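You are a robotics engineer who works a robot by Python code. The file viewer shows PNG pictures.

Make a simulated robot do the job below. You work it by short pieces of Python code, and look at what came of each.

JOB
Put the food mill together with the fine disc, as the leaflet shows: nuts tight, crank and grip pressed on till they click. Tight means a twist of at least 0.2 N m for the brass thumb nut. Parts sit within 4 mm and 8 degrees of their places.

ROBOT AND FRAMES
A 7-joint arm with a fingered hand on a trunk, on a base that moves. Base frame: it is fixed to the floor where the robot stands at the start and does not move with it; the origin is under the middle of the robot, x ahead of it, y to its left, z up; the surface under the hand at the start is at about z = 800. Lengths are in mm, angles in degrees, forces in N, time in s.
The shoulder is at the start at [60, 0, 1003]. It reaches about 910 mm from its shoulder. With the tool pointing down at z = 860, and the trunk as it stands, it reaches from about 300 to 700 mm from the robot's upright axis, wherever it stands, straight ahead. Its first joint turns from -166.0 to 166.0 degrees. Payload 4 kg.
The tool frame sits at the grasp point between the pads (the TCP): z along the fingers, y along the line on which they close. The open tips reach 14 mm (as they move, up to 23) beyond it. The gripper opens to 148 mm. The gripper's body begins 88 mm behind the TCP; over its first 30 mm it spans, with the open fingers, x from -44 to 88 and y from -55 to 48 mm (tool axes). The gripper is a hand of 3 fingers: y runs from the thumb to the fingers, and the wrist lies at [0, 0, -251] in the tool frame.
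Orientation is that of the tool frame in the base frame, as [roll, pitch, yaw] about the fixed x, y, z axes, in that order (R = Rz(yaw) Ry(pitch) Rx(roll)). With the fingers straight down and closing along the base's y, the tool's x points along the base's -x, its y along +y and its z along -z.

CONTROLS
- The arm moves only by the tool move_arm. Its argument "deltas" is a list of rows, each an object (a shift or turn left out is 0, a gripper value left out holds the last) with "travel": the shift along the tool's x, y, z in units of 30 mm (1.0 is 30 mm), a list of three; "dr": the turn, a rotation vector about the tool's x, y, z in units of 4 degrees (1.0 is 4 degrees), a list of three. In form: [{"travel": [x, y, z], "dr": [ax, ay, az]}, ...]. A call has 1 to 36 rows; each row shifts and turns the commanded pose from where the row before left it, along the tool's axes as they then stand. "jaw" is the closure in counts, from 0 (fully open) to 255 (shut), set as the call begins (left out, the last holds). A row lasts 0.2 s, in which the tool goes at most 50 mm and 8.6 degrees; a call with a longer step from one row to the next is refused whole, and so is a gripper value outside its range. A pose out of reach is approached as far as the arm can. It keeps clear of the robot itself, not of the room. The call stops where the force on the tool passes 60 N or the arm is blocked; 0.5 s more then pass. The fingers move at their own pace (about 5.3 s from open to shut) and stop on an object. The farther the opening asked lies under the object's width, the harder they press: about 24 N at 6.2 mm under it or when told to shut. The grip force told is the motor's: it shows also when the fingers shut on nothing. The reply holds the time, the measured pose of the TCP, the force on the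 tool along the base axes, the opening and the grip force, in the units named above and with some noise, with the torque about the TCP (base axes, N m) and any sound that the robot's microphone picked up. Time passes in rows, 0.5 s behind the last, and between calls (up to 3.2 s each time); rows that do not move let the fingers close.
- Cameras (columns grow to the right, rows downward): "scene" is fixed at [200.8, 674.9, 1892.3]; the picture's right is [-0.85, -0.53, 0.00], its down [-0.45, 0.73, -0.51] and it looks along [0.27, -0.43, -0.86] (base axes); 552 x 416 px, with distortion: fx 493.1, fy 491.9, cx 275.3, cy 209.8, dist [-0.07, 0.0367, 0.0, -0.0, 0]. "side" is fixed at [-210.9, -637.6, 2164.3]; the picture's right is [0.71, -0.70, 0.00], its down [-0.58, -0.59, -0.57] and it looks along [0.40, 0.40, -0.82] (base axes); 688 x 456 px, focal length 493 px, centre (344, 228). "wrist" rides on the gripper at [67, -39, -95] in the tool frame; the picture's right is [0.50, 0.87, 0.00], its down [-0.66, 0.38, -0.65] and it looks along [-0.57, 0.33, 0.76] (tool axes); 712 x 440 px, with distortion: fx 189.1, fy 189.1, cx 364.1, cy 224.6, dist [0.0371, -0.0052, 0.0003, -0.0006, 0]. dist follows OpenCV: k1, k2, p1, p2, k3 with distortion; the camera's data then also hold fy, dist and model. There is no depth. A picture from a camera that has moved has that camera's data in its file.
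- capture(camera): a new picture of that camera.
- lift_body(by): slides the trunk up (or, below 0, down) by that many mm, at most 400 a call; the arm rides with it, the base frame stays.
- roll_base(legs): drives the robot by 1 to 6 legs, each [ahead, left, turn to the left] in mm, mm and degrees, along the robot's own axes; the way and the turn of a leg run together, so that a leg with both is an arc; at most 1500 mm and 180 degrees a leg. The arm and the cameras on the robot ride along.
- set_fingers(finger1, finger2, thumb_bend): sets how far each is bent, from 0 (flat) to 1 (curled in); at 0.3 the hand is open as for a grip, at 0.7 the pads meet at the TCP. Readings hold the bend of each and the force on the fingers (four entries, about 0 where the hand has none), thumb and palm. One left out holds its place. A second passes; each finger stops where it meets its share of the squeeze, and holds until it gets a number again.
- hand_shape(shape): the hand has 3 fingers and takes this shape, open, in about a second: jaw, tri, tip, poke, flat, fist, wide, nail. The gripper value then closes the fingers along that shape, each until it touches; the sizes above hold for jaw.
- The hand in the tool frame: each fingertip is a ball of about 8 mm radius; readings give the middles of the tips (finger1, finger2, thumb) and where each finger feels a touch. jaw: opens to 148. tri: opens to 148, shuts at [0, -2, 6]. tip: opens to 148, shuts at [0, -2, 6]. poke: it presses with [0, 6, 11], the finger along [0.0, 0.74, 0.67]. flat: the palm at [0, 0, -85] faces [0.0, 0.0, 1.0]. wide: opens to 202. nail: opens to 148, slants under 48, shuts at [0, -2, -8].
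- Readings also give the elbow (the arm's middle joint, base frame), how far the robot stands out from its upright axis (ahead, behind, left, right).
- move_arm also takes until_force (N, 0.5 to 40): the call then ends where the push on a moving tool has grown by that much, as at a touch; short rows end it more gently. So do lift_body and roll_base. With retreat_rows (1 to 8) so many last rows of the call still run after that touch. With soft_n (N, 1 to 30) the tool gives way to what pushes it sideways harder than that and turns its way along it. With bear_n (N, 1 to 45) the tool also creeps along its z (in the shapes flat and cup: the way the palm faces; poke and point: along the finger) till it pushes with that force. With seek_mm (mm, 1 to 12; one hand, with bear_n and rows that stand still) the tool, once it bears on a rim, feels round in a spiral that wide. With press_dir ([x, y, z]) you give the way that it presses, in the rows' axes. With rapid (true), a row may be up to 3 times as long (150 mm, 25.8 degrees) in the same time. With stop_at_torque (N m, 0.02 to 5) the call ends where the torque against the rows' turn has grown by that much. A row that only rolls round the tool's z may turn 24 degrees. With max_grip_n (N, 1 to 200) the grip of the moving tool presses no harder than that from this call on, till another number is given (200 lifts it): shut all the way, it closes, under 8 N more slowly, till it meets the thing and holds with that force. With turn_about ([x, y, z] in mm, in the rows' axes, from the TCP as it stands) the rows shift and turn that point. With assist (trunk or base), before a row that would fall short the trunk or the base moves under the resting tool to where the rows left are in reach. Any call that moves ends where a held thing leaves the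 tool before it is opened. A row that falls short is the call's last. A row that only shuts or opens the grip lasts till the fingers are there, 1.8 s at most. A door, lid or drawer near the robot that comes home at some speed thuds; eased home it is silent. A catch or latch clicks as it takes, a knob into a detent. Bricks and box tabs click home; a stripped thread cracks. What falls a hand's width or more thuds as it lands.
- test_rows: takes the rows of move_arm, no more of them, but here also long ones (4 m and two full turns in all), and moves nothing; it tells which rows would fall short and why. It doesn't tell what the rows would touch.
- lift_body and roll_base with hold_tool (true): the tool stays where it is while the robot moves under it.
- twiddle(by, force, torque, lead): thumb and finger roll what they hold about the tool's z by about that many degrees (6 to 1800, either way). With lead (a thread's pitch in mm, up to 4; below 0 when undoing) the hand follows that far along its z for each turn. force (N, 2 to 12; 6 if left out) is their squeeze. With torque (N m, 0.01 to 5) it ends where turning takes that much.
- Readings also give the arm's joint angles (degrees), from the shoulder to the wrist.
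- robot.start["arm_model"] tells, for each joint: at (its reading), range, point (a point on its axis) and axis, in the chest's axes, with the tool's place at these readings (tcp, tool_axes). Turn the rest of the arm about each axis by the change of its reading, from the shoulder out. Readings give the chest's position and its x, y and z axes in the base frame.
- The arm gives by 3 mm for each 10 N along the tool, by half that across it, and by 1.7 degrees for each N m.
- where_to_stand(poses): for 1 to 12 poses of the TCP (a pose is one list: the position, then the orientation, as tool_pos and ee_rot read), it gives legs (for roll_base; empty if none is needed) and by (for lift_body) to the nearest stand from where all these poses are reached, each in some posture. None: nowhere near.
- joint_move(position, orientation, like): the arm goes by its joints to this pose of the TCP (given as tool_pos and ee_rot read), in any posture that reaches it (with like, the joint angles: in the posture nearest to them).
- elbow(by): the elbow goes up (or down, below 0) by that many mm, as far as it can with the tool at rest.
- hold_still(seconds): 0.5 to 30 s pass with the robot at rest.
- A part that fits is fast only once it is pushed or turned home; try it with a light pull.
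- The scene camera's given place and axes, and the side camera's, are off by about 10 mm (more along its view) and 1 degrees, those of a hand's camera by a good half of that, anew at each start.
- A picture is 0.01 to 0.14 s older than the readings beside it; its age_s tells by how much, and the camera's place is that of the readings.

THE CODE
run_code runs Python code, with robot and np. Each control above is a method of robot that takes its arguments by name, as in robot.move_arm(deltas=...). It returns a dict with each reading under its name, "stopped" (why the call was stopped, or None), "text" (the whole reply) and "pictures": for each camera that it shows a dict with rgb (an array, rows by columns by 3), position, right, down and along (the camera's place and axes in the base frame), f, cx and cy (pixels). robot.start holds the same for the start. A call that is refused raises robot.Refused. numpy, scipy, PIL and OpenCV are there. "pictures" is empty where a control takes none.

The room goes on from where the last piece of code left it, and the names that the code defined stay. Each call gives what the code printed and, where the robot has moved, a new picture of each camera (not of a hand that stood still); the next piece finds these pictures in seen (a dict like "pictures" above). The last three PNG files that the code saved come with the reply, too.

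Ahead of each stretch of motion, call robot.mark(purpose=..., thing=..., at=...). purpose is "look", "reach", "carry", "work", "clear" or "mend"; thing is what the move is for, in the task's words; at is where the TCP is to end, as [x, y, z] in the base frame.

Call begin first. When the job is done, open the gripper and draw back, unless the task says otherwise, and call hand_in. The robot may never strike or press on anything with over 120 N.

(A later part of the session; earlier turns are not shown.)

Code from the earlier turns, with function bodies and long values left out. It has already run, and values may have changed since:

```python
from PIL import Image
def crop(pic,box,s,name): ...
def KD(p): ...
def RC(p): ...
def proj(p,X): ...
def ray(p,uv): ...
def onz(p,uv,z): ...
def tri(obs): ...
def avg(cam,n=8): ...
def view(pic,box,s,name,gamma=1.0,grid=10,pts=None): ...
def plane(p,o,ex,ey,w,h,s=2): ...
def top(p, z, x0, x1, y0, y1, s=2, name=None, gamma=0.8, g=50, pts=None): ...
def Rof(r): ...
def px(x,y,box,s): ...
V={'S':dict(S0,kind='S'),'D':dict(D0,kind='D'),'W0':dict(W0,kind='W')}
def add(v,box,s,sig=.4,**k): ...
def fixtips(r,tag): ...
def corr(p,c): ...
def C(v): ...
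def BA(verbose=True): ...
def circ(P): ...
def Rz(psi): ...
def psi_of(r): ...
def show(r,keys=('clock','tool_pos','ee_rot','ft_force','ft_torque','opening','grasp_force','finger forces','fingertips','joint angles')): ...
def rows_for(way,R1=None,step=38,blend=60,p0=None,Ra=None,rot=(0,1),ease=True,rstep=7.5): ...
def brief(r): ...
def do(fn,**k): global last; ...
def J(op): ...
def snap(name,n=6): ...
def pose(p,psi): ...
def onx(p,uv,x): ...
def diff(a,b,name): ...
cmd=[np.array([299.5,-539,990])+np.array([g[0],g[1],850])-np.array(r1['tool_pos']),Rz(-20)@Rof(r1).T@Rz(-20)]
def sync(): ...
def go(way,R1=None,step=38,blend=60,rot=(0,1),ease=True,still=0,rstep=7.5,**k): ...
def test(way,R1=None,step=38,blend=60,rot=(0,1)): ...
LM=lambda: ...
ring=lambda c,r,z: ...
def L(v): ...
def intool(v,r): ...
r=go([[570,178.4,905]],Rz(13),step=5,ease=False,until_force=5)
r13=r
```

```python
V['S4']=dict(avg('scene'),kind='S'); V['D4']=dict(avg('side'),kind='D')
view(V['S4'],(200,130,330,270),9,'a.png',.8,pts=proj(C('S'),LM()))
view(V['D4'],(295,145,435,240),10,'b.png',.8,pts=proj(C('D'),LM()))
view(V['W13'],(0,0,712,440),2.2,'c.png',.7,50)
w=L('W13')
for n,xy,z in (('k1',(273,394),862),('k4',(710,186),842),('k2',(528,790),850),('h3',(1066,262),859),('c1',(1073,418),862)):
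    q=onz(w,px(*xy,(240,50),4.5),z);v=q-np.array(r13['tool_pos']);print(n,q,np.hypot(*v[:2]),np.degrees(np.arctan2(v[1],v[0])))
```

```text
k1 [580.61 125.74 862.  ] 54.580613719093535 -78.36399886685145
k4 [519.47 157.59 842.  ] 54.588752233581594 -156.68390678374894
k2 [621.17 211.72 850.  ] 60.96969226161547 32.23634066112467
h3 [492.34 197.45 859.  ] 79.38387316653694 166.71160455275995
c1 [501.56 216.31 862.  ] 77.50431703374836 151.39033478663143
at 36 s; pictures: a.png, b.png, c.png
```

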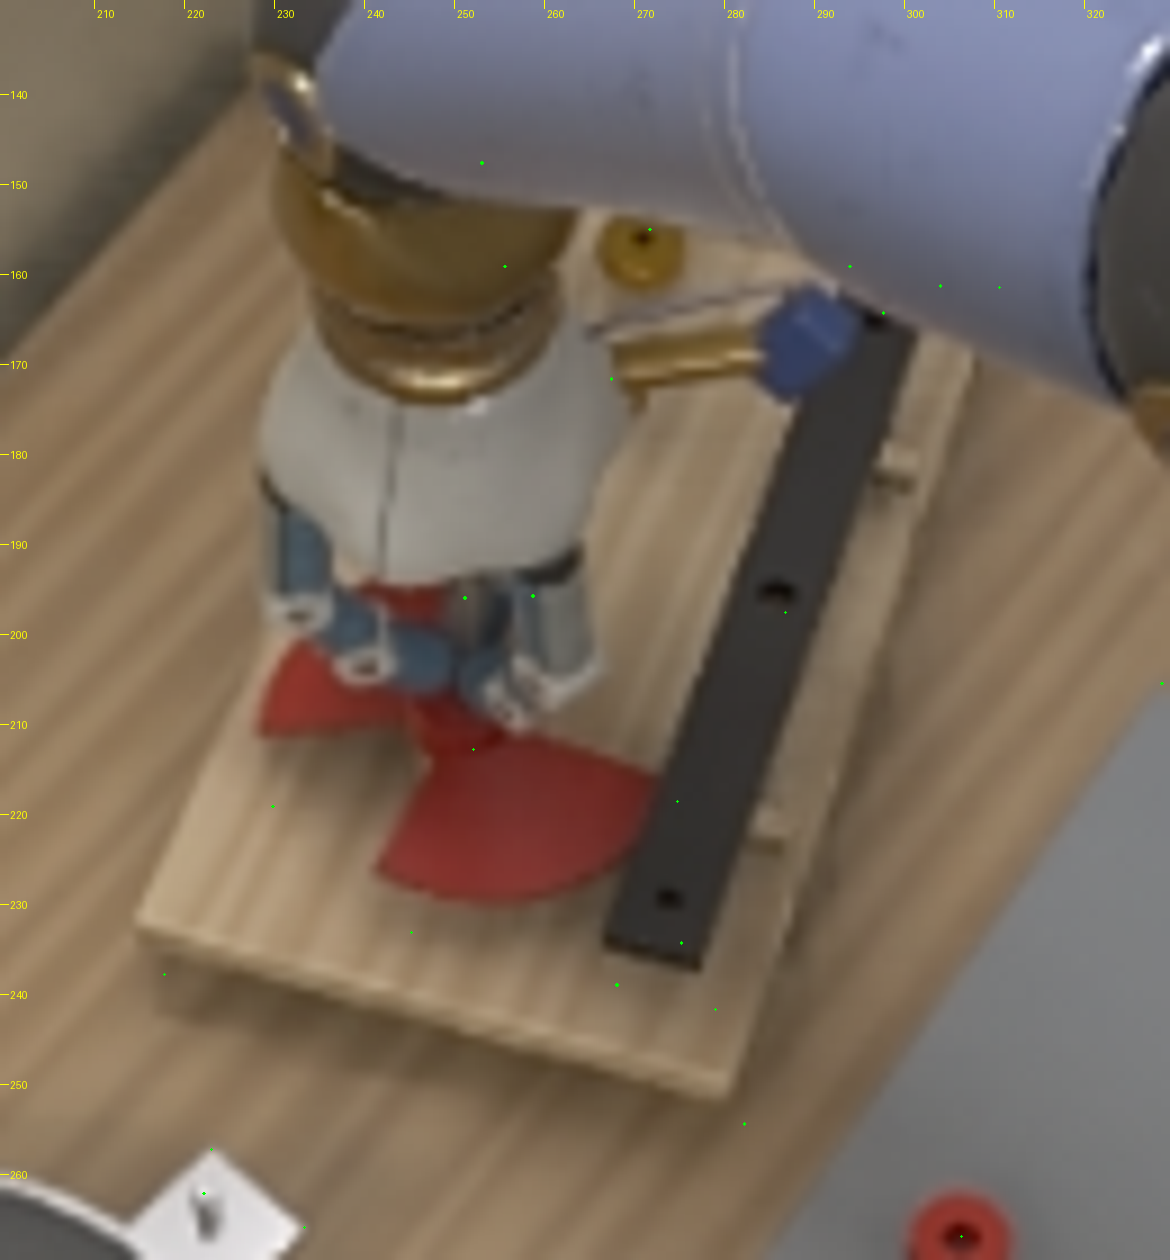

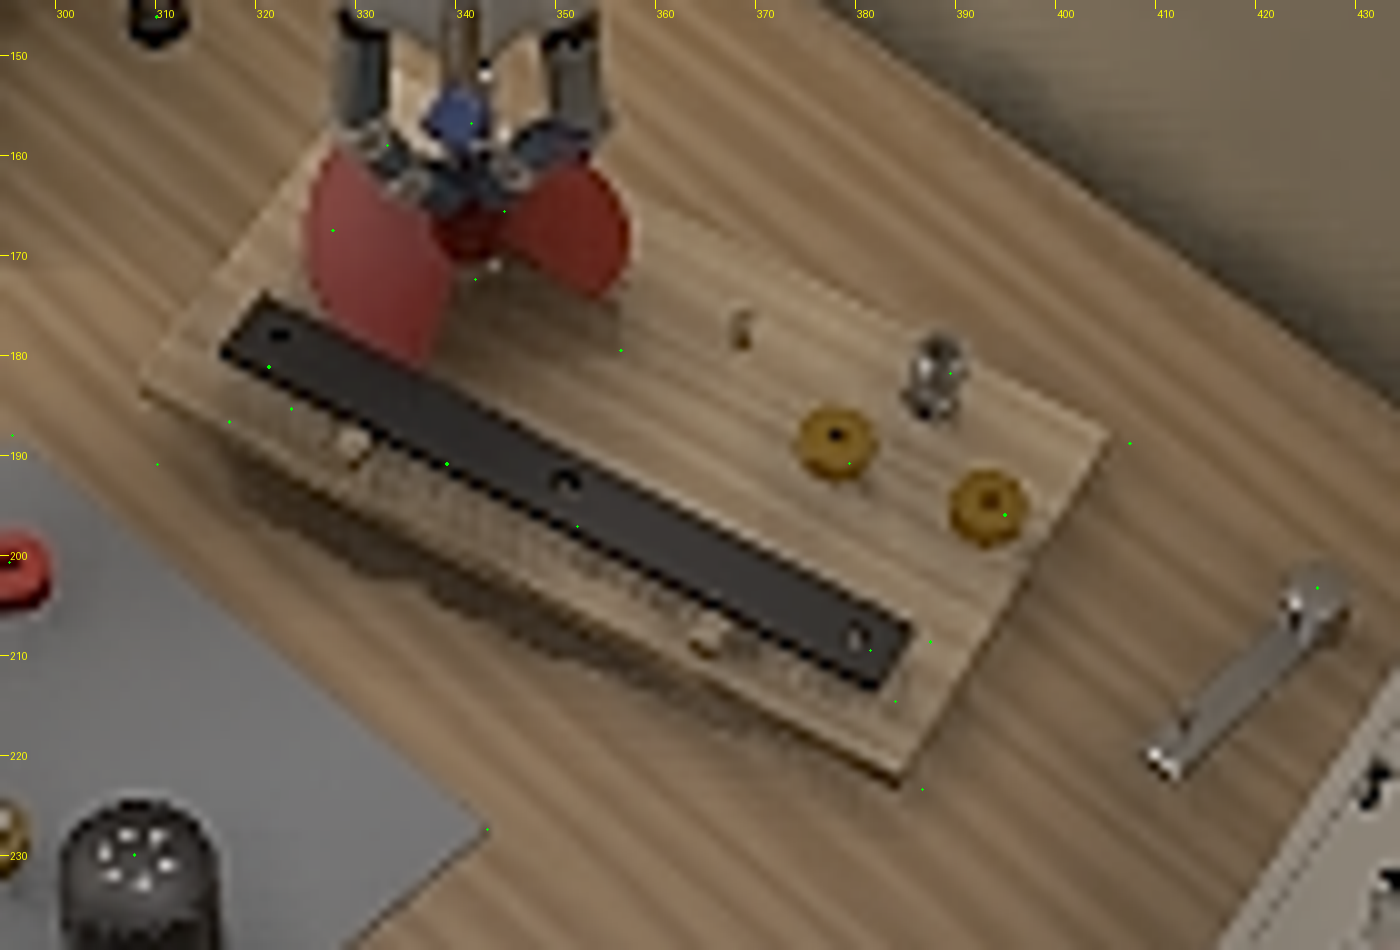

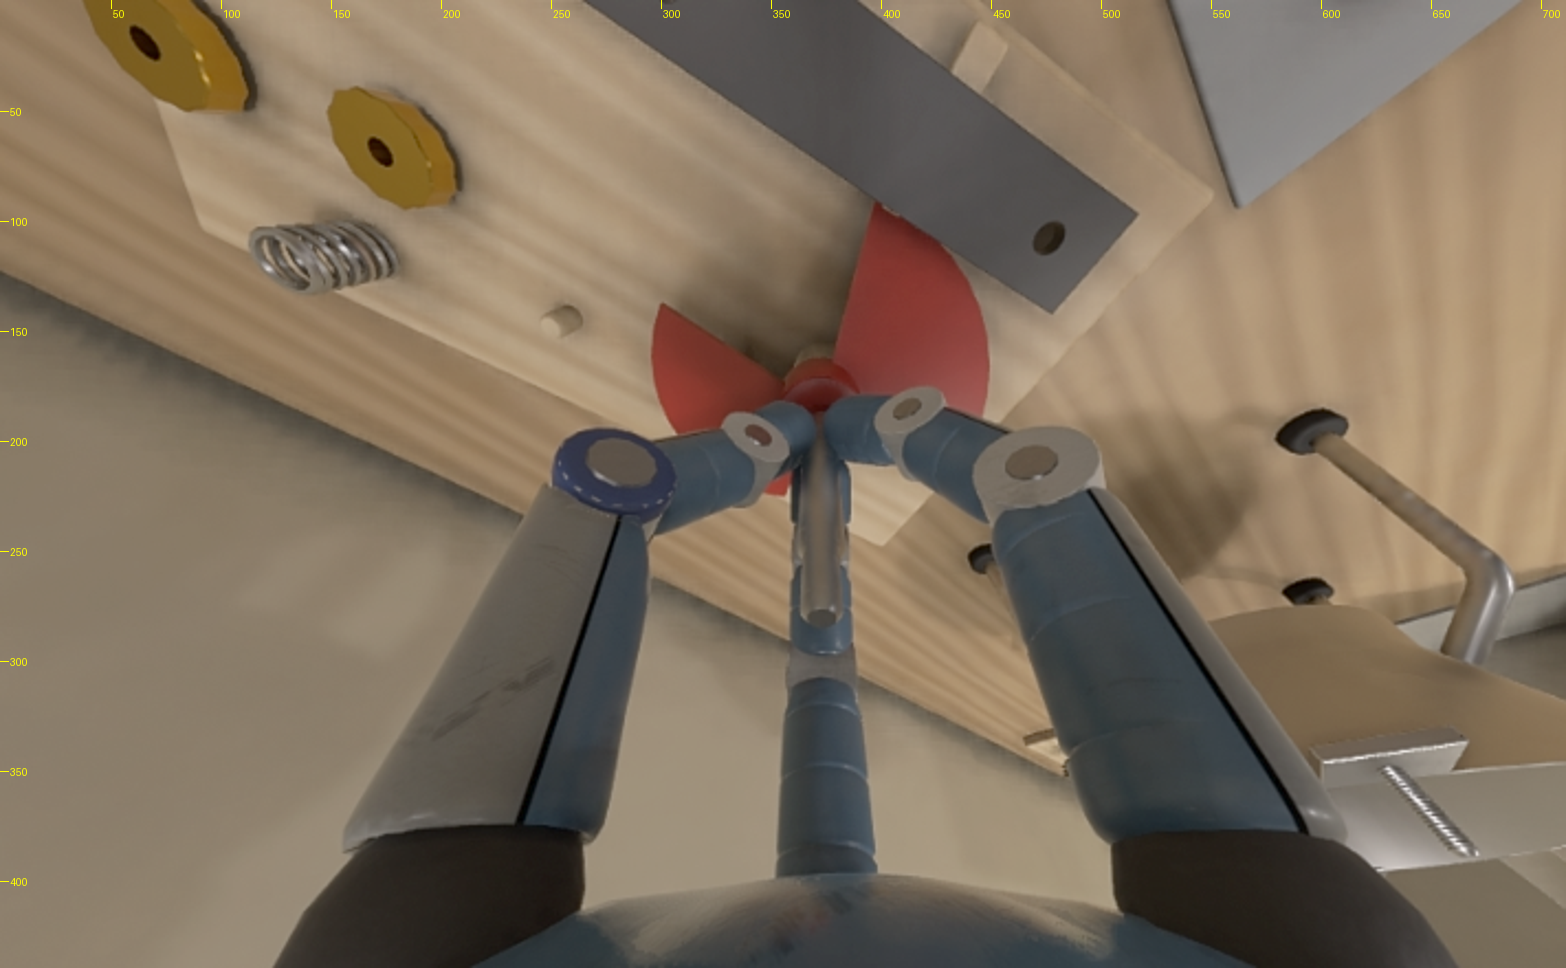

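```python
robot.mark(purpose='mend',thing='blade with shaft',at=[569,178,874])
r=go([[569.2,177.6,872.5]],Rz(13),step=5,still=4)
snap('W14'); r14=r
view(V['W14'],(0,0,712,440),2.2,'c.png',.7,50,pts=proj(L('W14'),LM()))
view(V['W14'],(280,60,500,300),5.5,'a.png',.6,pts=proj(L('W14'),LM()))
```

```text
t 39.0 pos [571.0, 179.2, 875.6] rot [-179.6, -0.3, -167.0] F [0.9, 1.1, 1.9] T [0.04, 0.01, 0.03] open 4.2 g 19.8 ff [20.6, 17.5, 0.0, 0.0, 18.9, 0.0] stop None
    mean force: [0.79, 0.77, 1.29] | fingertips: [[8.9, 4.9, 5.8], [-7.9, 4.7, 4.9], [-0.1, -9.0, 6.5]] | touch: [[4.9, 3.2, 6.4], [-2.8, 3.1, 5.4], [0.2, -3.5, 4.7]] | joint angles: [-7.2, 47.8, -19.4, 91.3, 19.8, 44.5, -123.3] | joints allow a turn about the tool's z of: [320.0, -100.0]
at 39 s; pictures: scene, wrist, side, c.png, a.png
```

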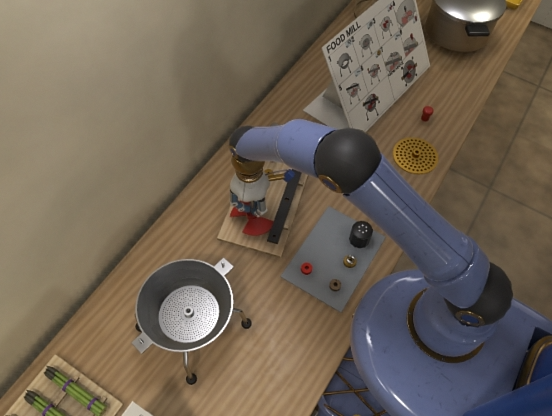

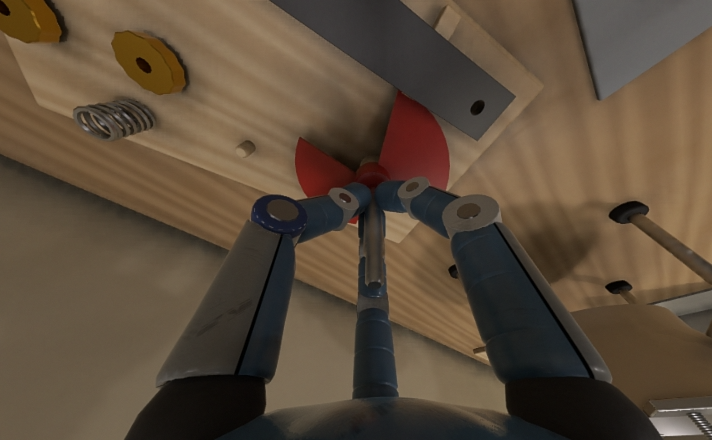

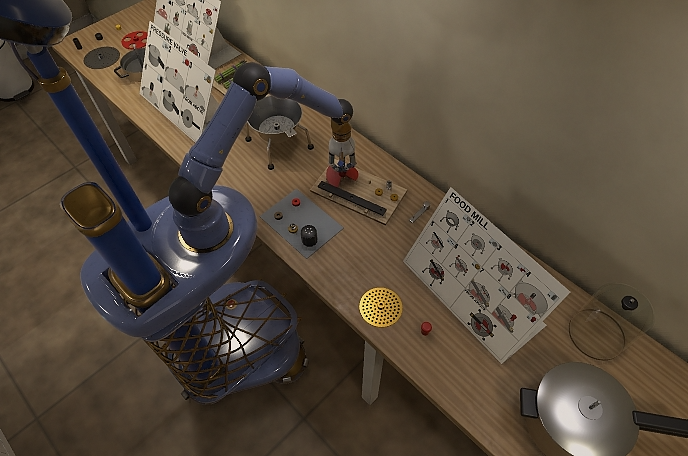

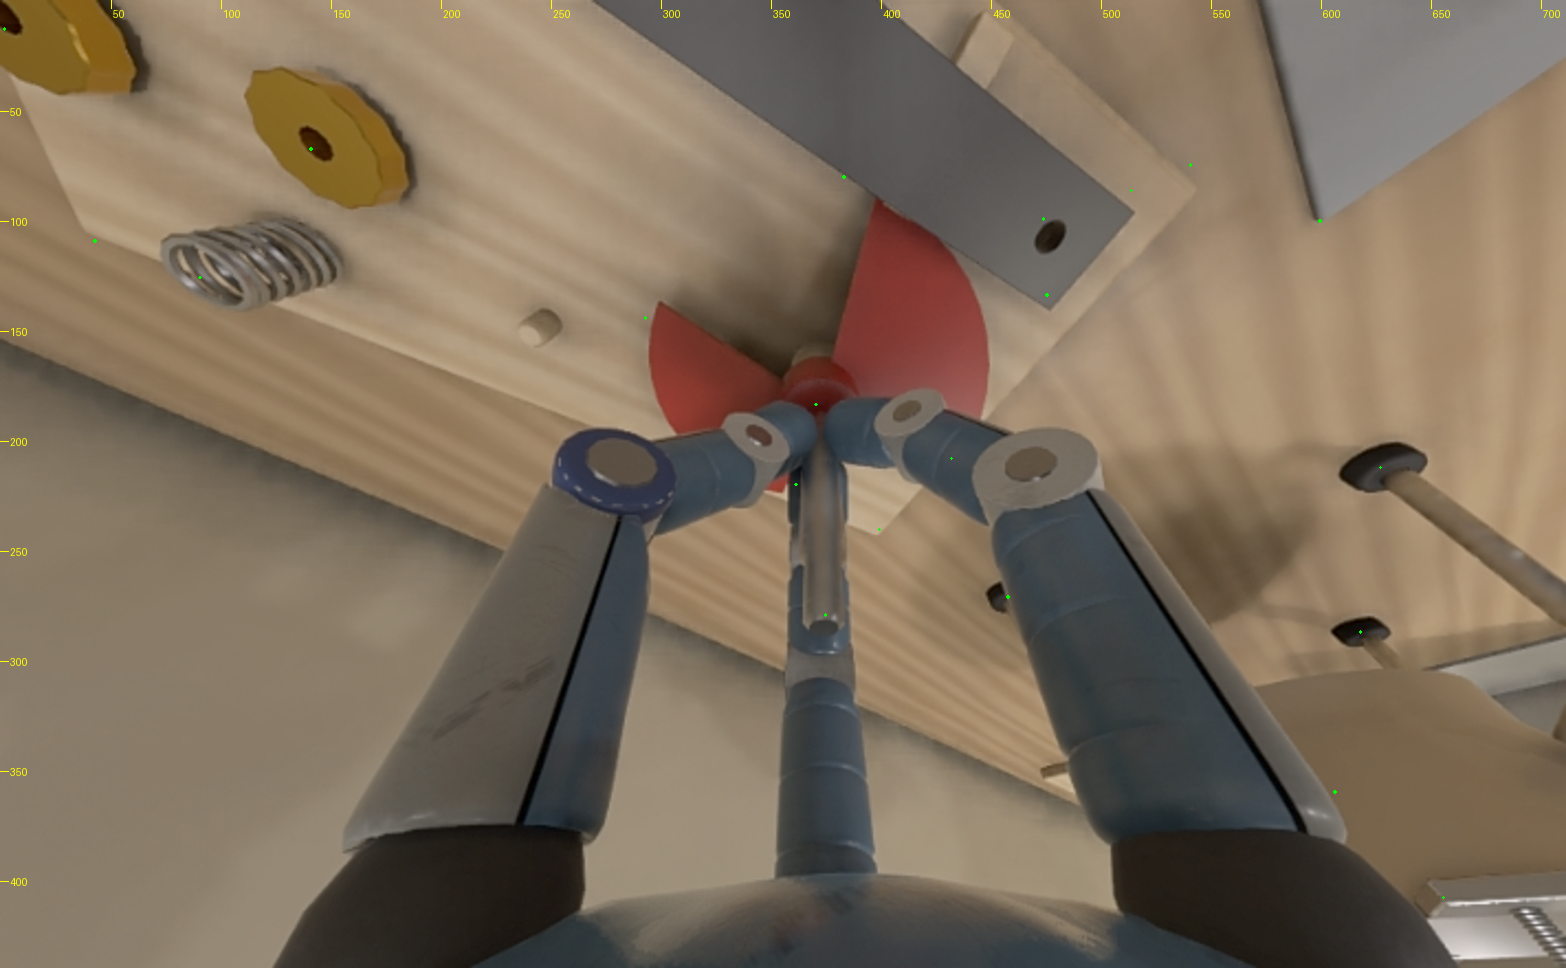

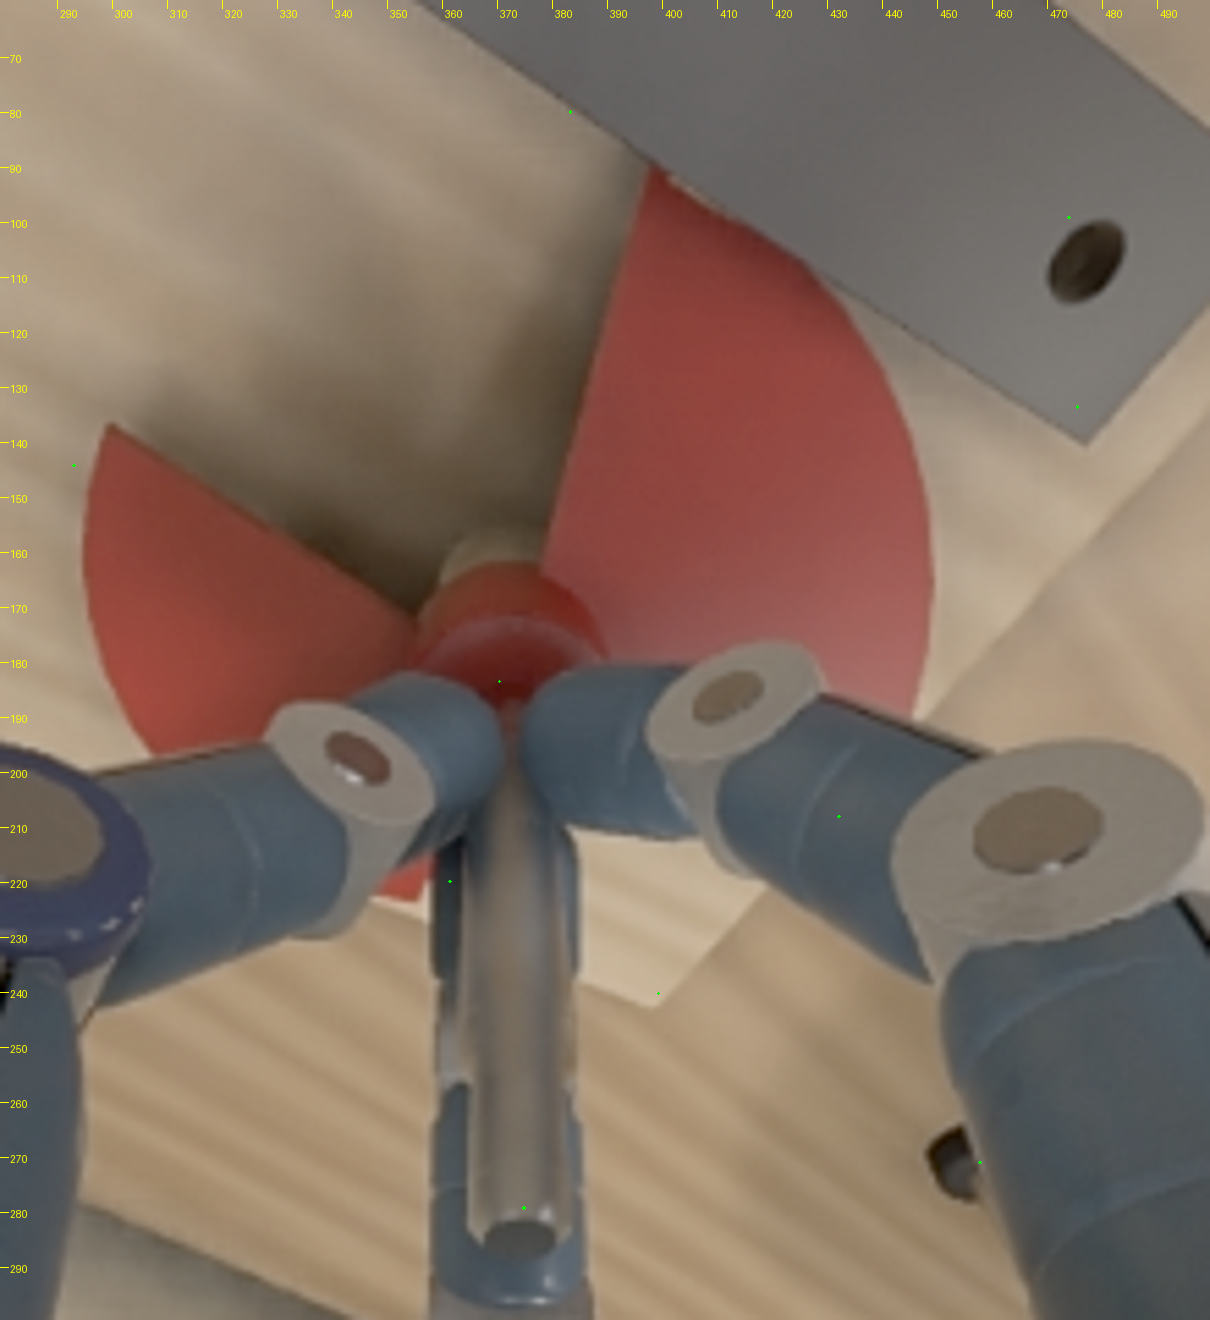

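```python
a=top(L('W11'),820,460,560,120,220,7,None,g=10,gamma=.5)
b=top(L('W14'),820,460,560,120,220,7,None,g=10,gamma=.5)
im=Image.new('RGB',(1400,700));im.paste(a,(0,0));im.paste(b,(700,0));im.save('a.png')
V['S5']=dict(avg('scene'),kind='S'); V['D5']=dict(avg('side'),kind='D')
view(V['S5'],(200,130,330,270),8,'b.png',.8,pts=proj(C('S'),LM()))
view(V['W2'],(600,320,712,400),12,'c.png',.6)
```

```text
at 39 s; pictures: a.png, b.png, c.png
```

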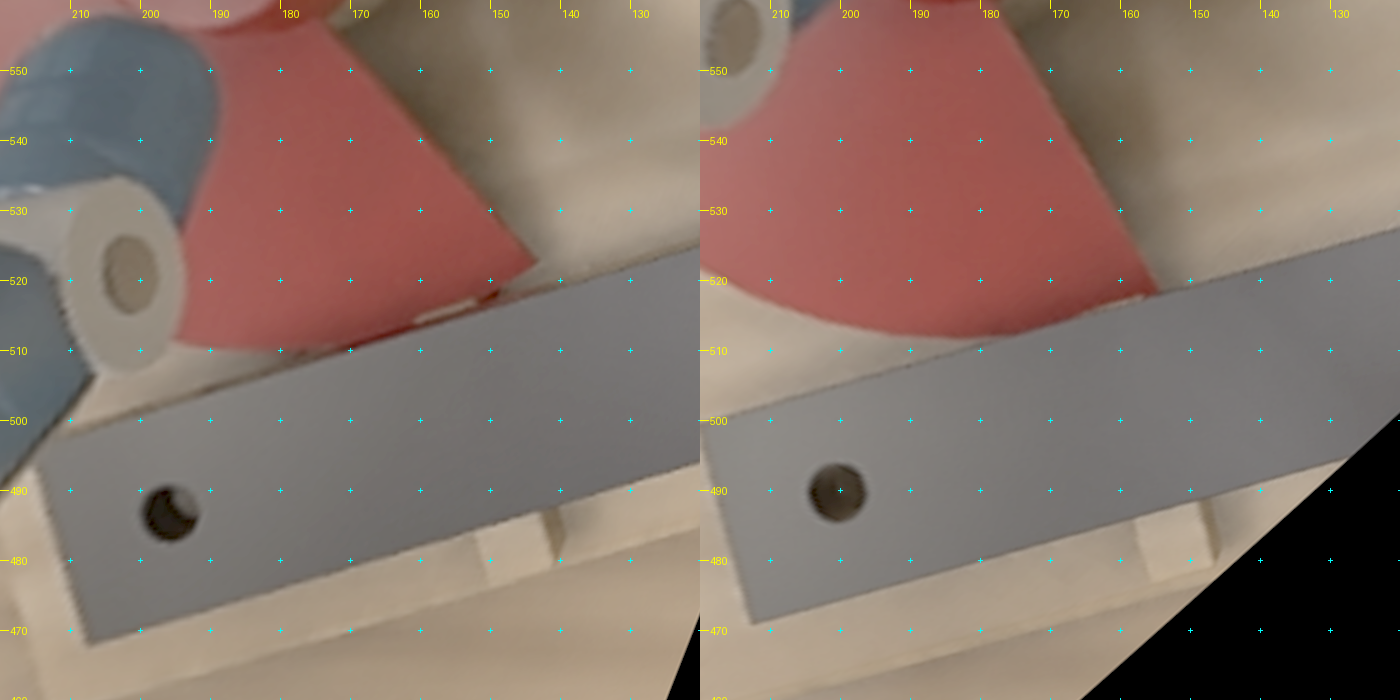

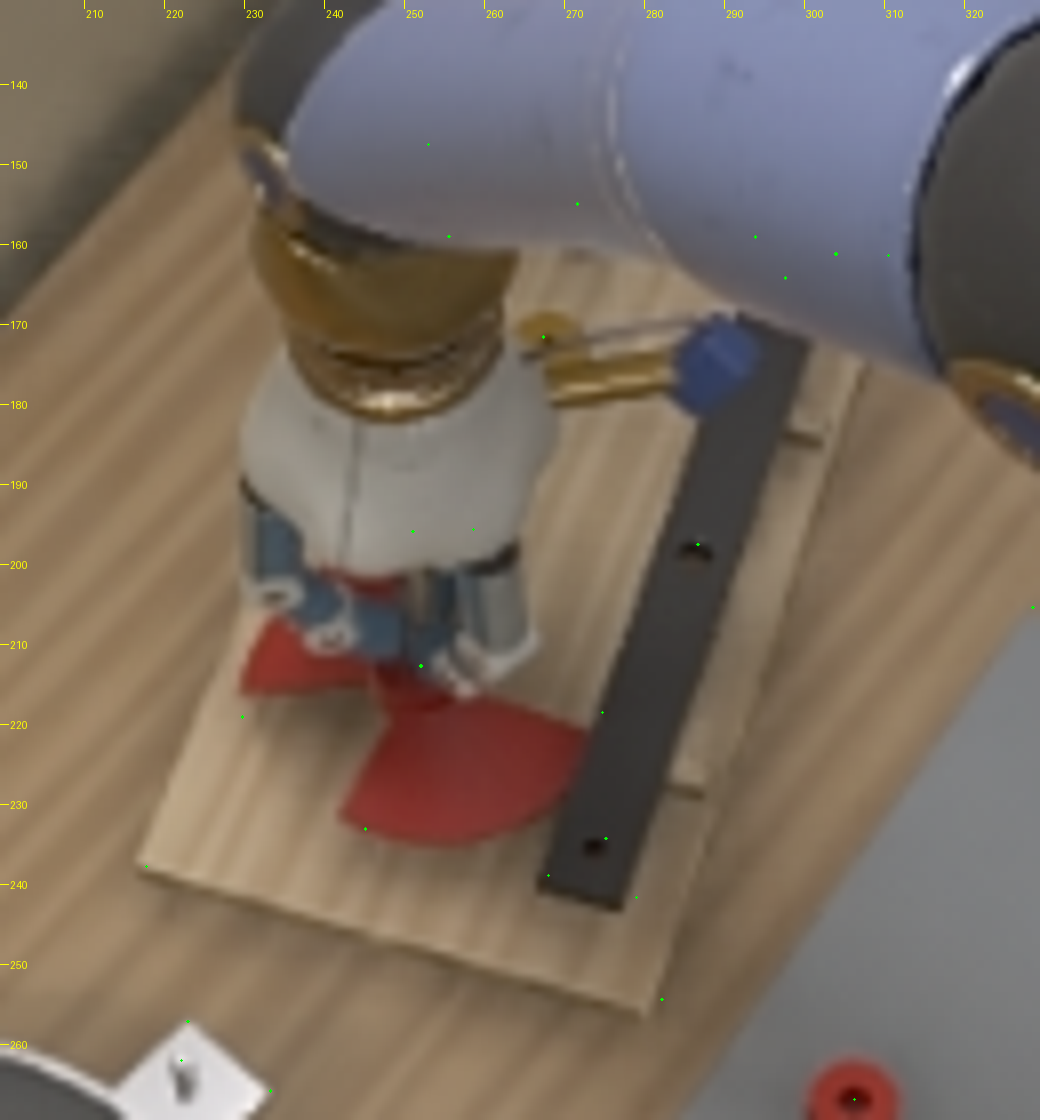

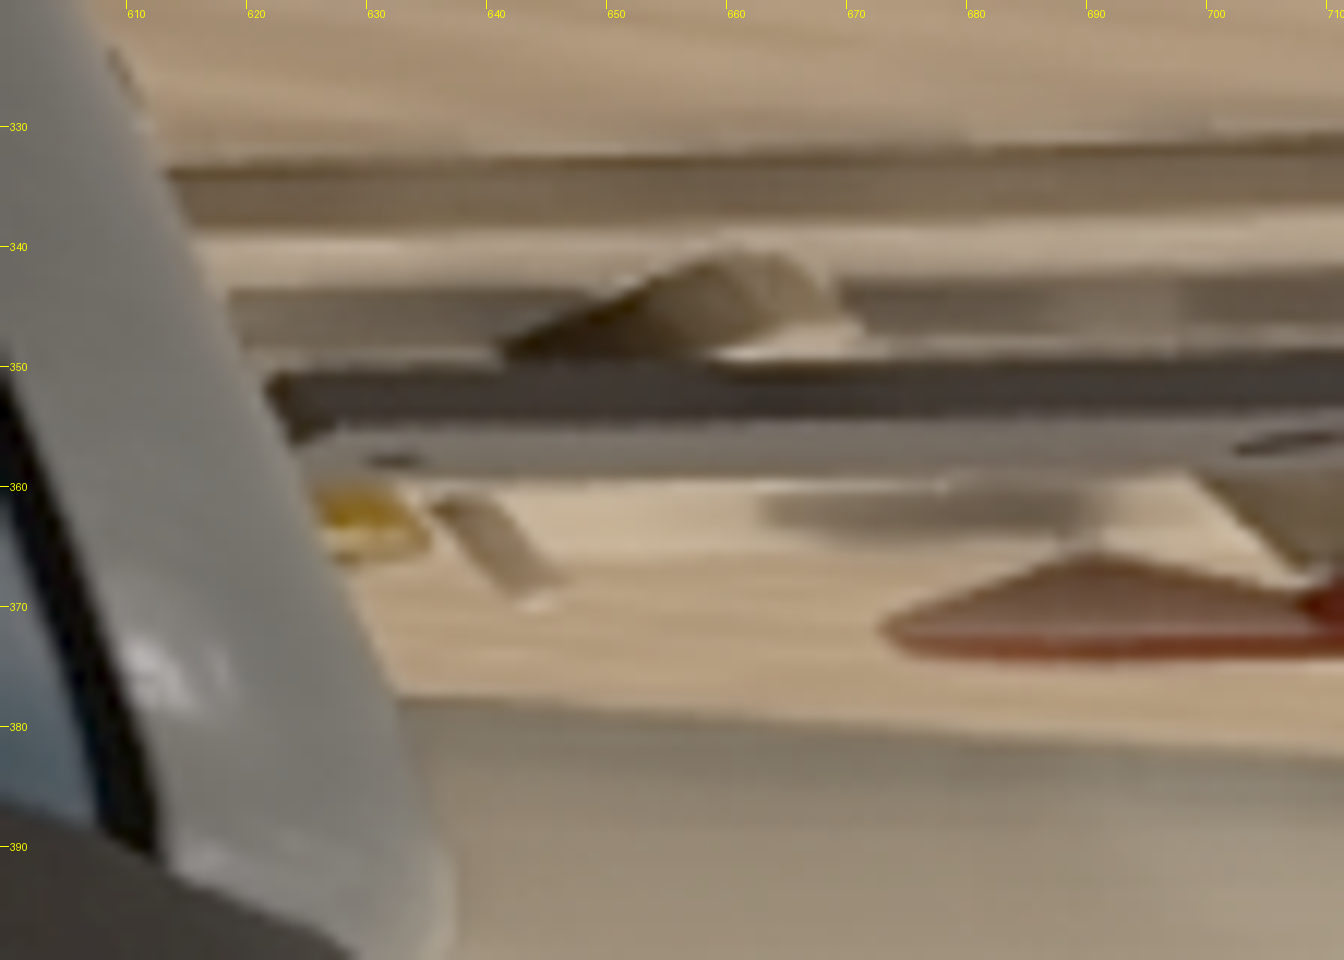

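```python
robot.mark(purpose='mend',thing='blade with shaft',at=[571,179,875])
r=go([cmd[0]+[.4,.6,0]],Rz(-35),ease=False,rstep=6,stop_at_torque=0.4,max_grip_n=40,jaw=255,still=2)
snap('W15'); r15=r
view(V['W15'],(0,0,712,440),2.2,'c.png',.7,50,pts=proj(L('W15'),LM()))
```

```text
t 41.5 pos [571.0, 179.0, 875.3] rot [-179.8, 0.1, 145.4] F [-0.5, 0.7, -2.1] T [0.03, -0.06, 0.14] open 4.2 g 23.8 ff [23.7, 29.9, 0.0, 0.0, 21.8, 0.0] stop None
    mean force: [-0.93, 0.5, -2.01] | fingertips: [[7.8, 0.7, 4.6], [-7.6, 7.0, 5.2], [-0.4, -8.9, 5.2]] | touch: [[3.2, 0.4, 4.7], [-5.6, 5.0, 5.6], [-1.8, -3.6, 5.1]] | joint angles: [-13.9, 50.0, -29.6, 91.3, 30.8, 47.0, -83.4] | joints allow a turn about the tool's z of: [280.0, -150.0]
at 42 s; pictures: scene, wrist, side, c.png
```

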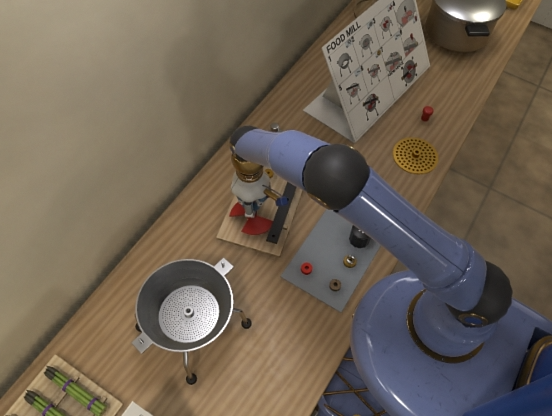

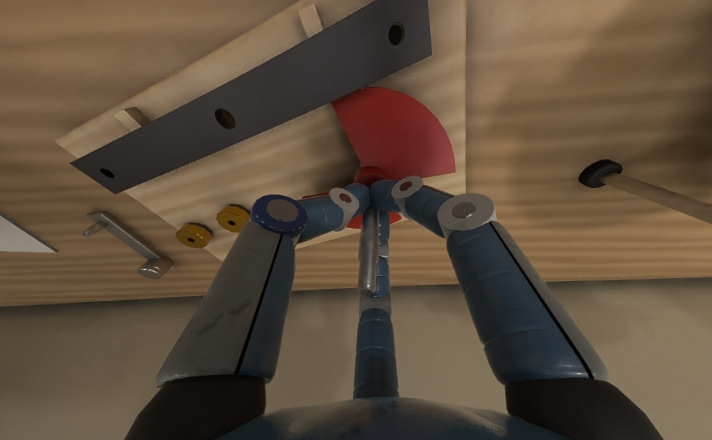

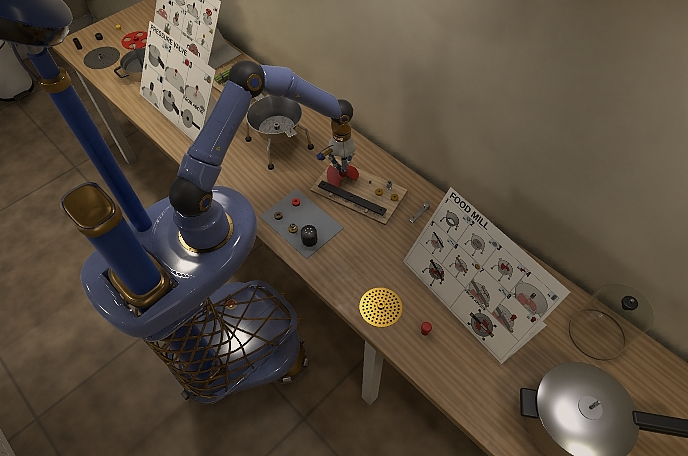

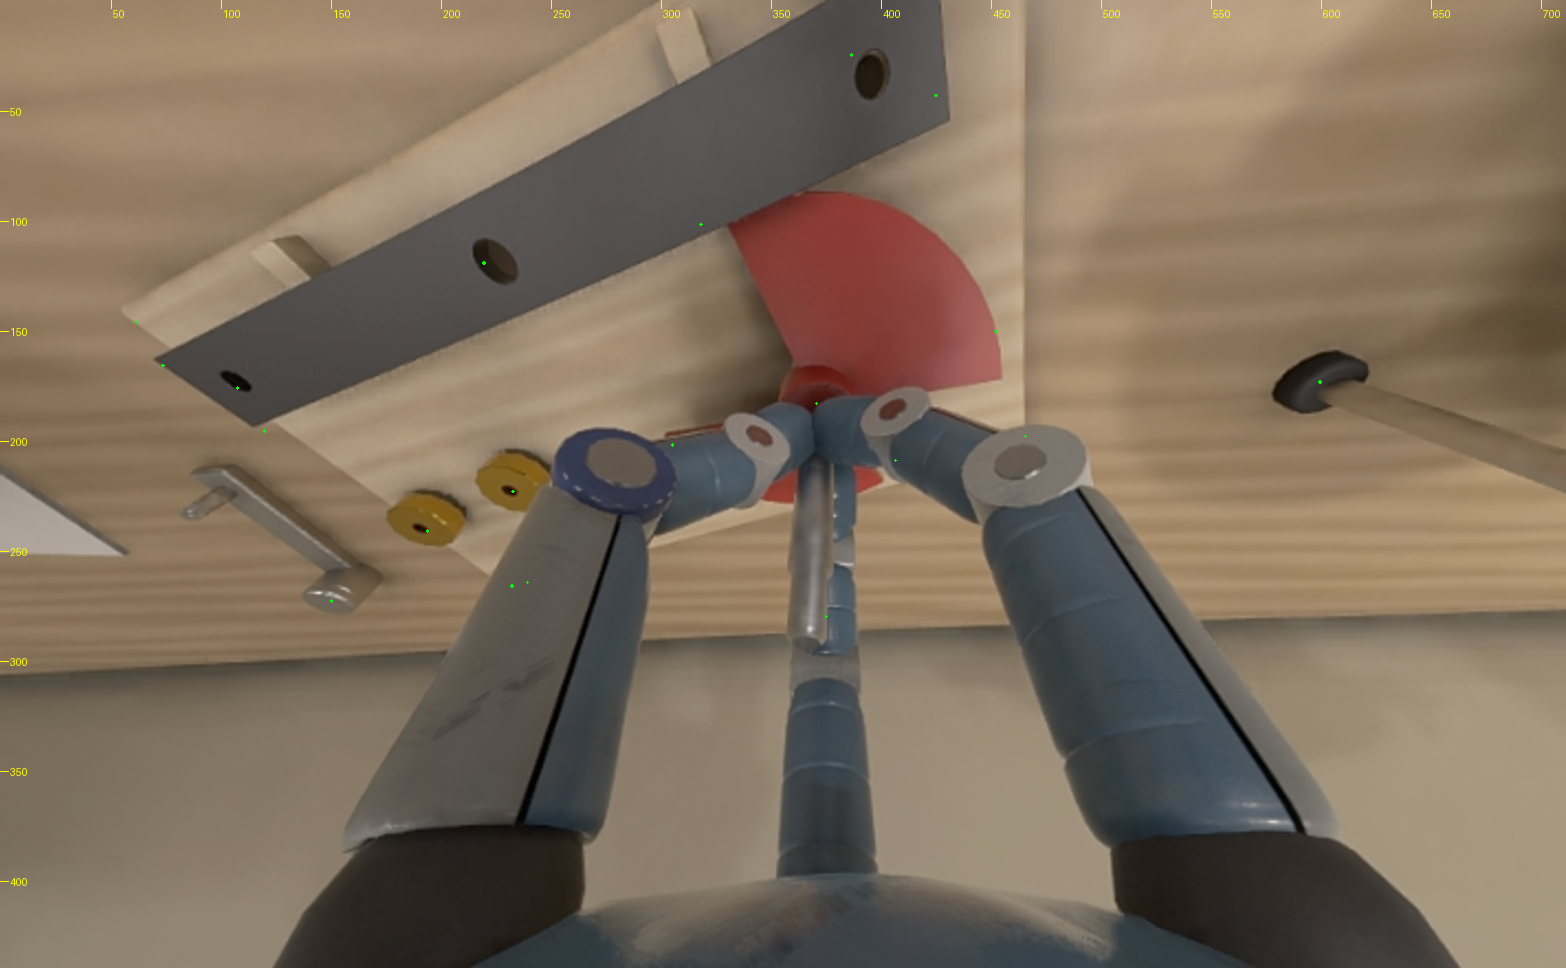

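```python
view(V['W15'],(280,0,480,200),6,'a.png',.6)
a=top(L('W15'),820,460,600,110,250,6,None,g=10,gamma=.6)
b=top(L('W14'),820,460,600,110,250,6,None,g=10,gamma=.6)
im=Image.new('RGB',(1680,840));im.paste(a,(0,0));im.paste(b,(840,0));im.save('b.png')
V['S6']=dict(avg('scene'),kind='S'); V['D6']=dict(avg('side'),kind='D')
ims=[view(V[k],(305,150,375,210),10,'t.png',.6) for k in('D1','D5','D6')]+[view(V[k],(220,185,290,245),10,'t.png',.6) for k in('S1','S5','S6')]
im=Image.new('RGB',(2100,1200))
for i,a in enumerate(ims): im.paste(a,(700*(i%3),600*(i//3)))
import os; os.remove('t.png'); im.save('c.png')
```

```text
at 42 s; pictures: a.png, b.png
```

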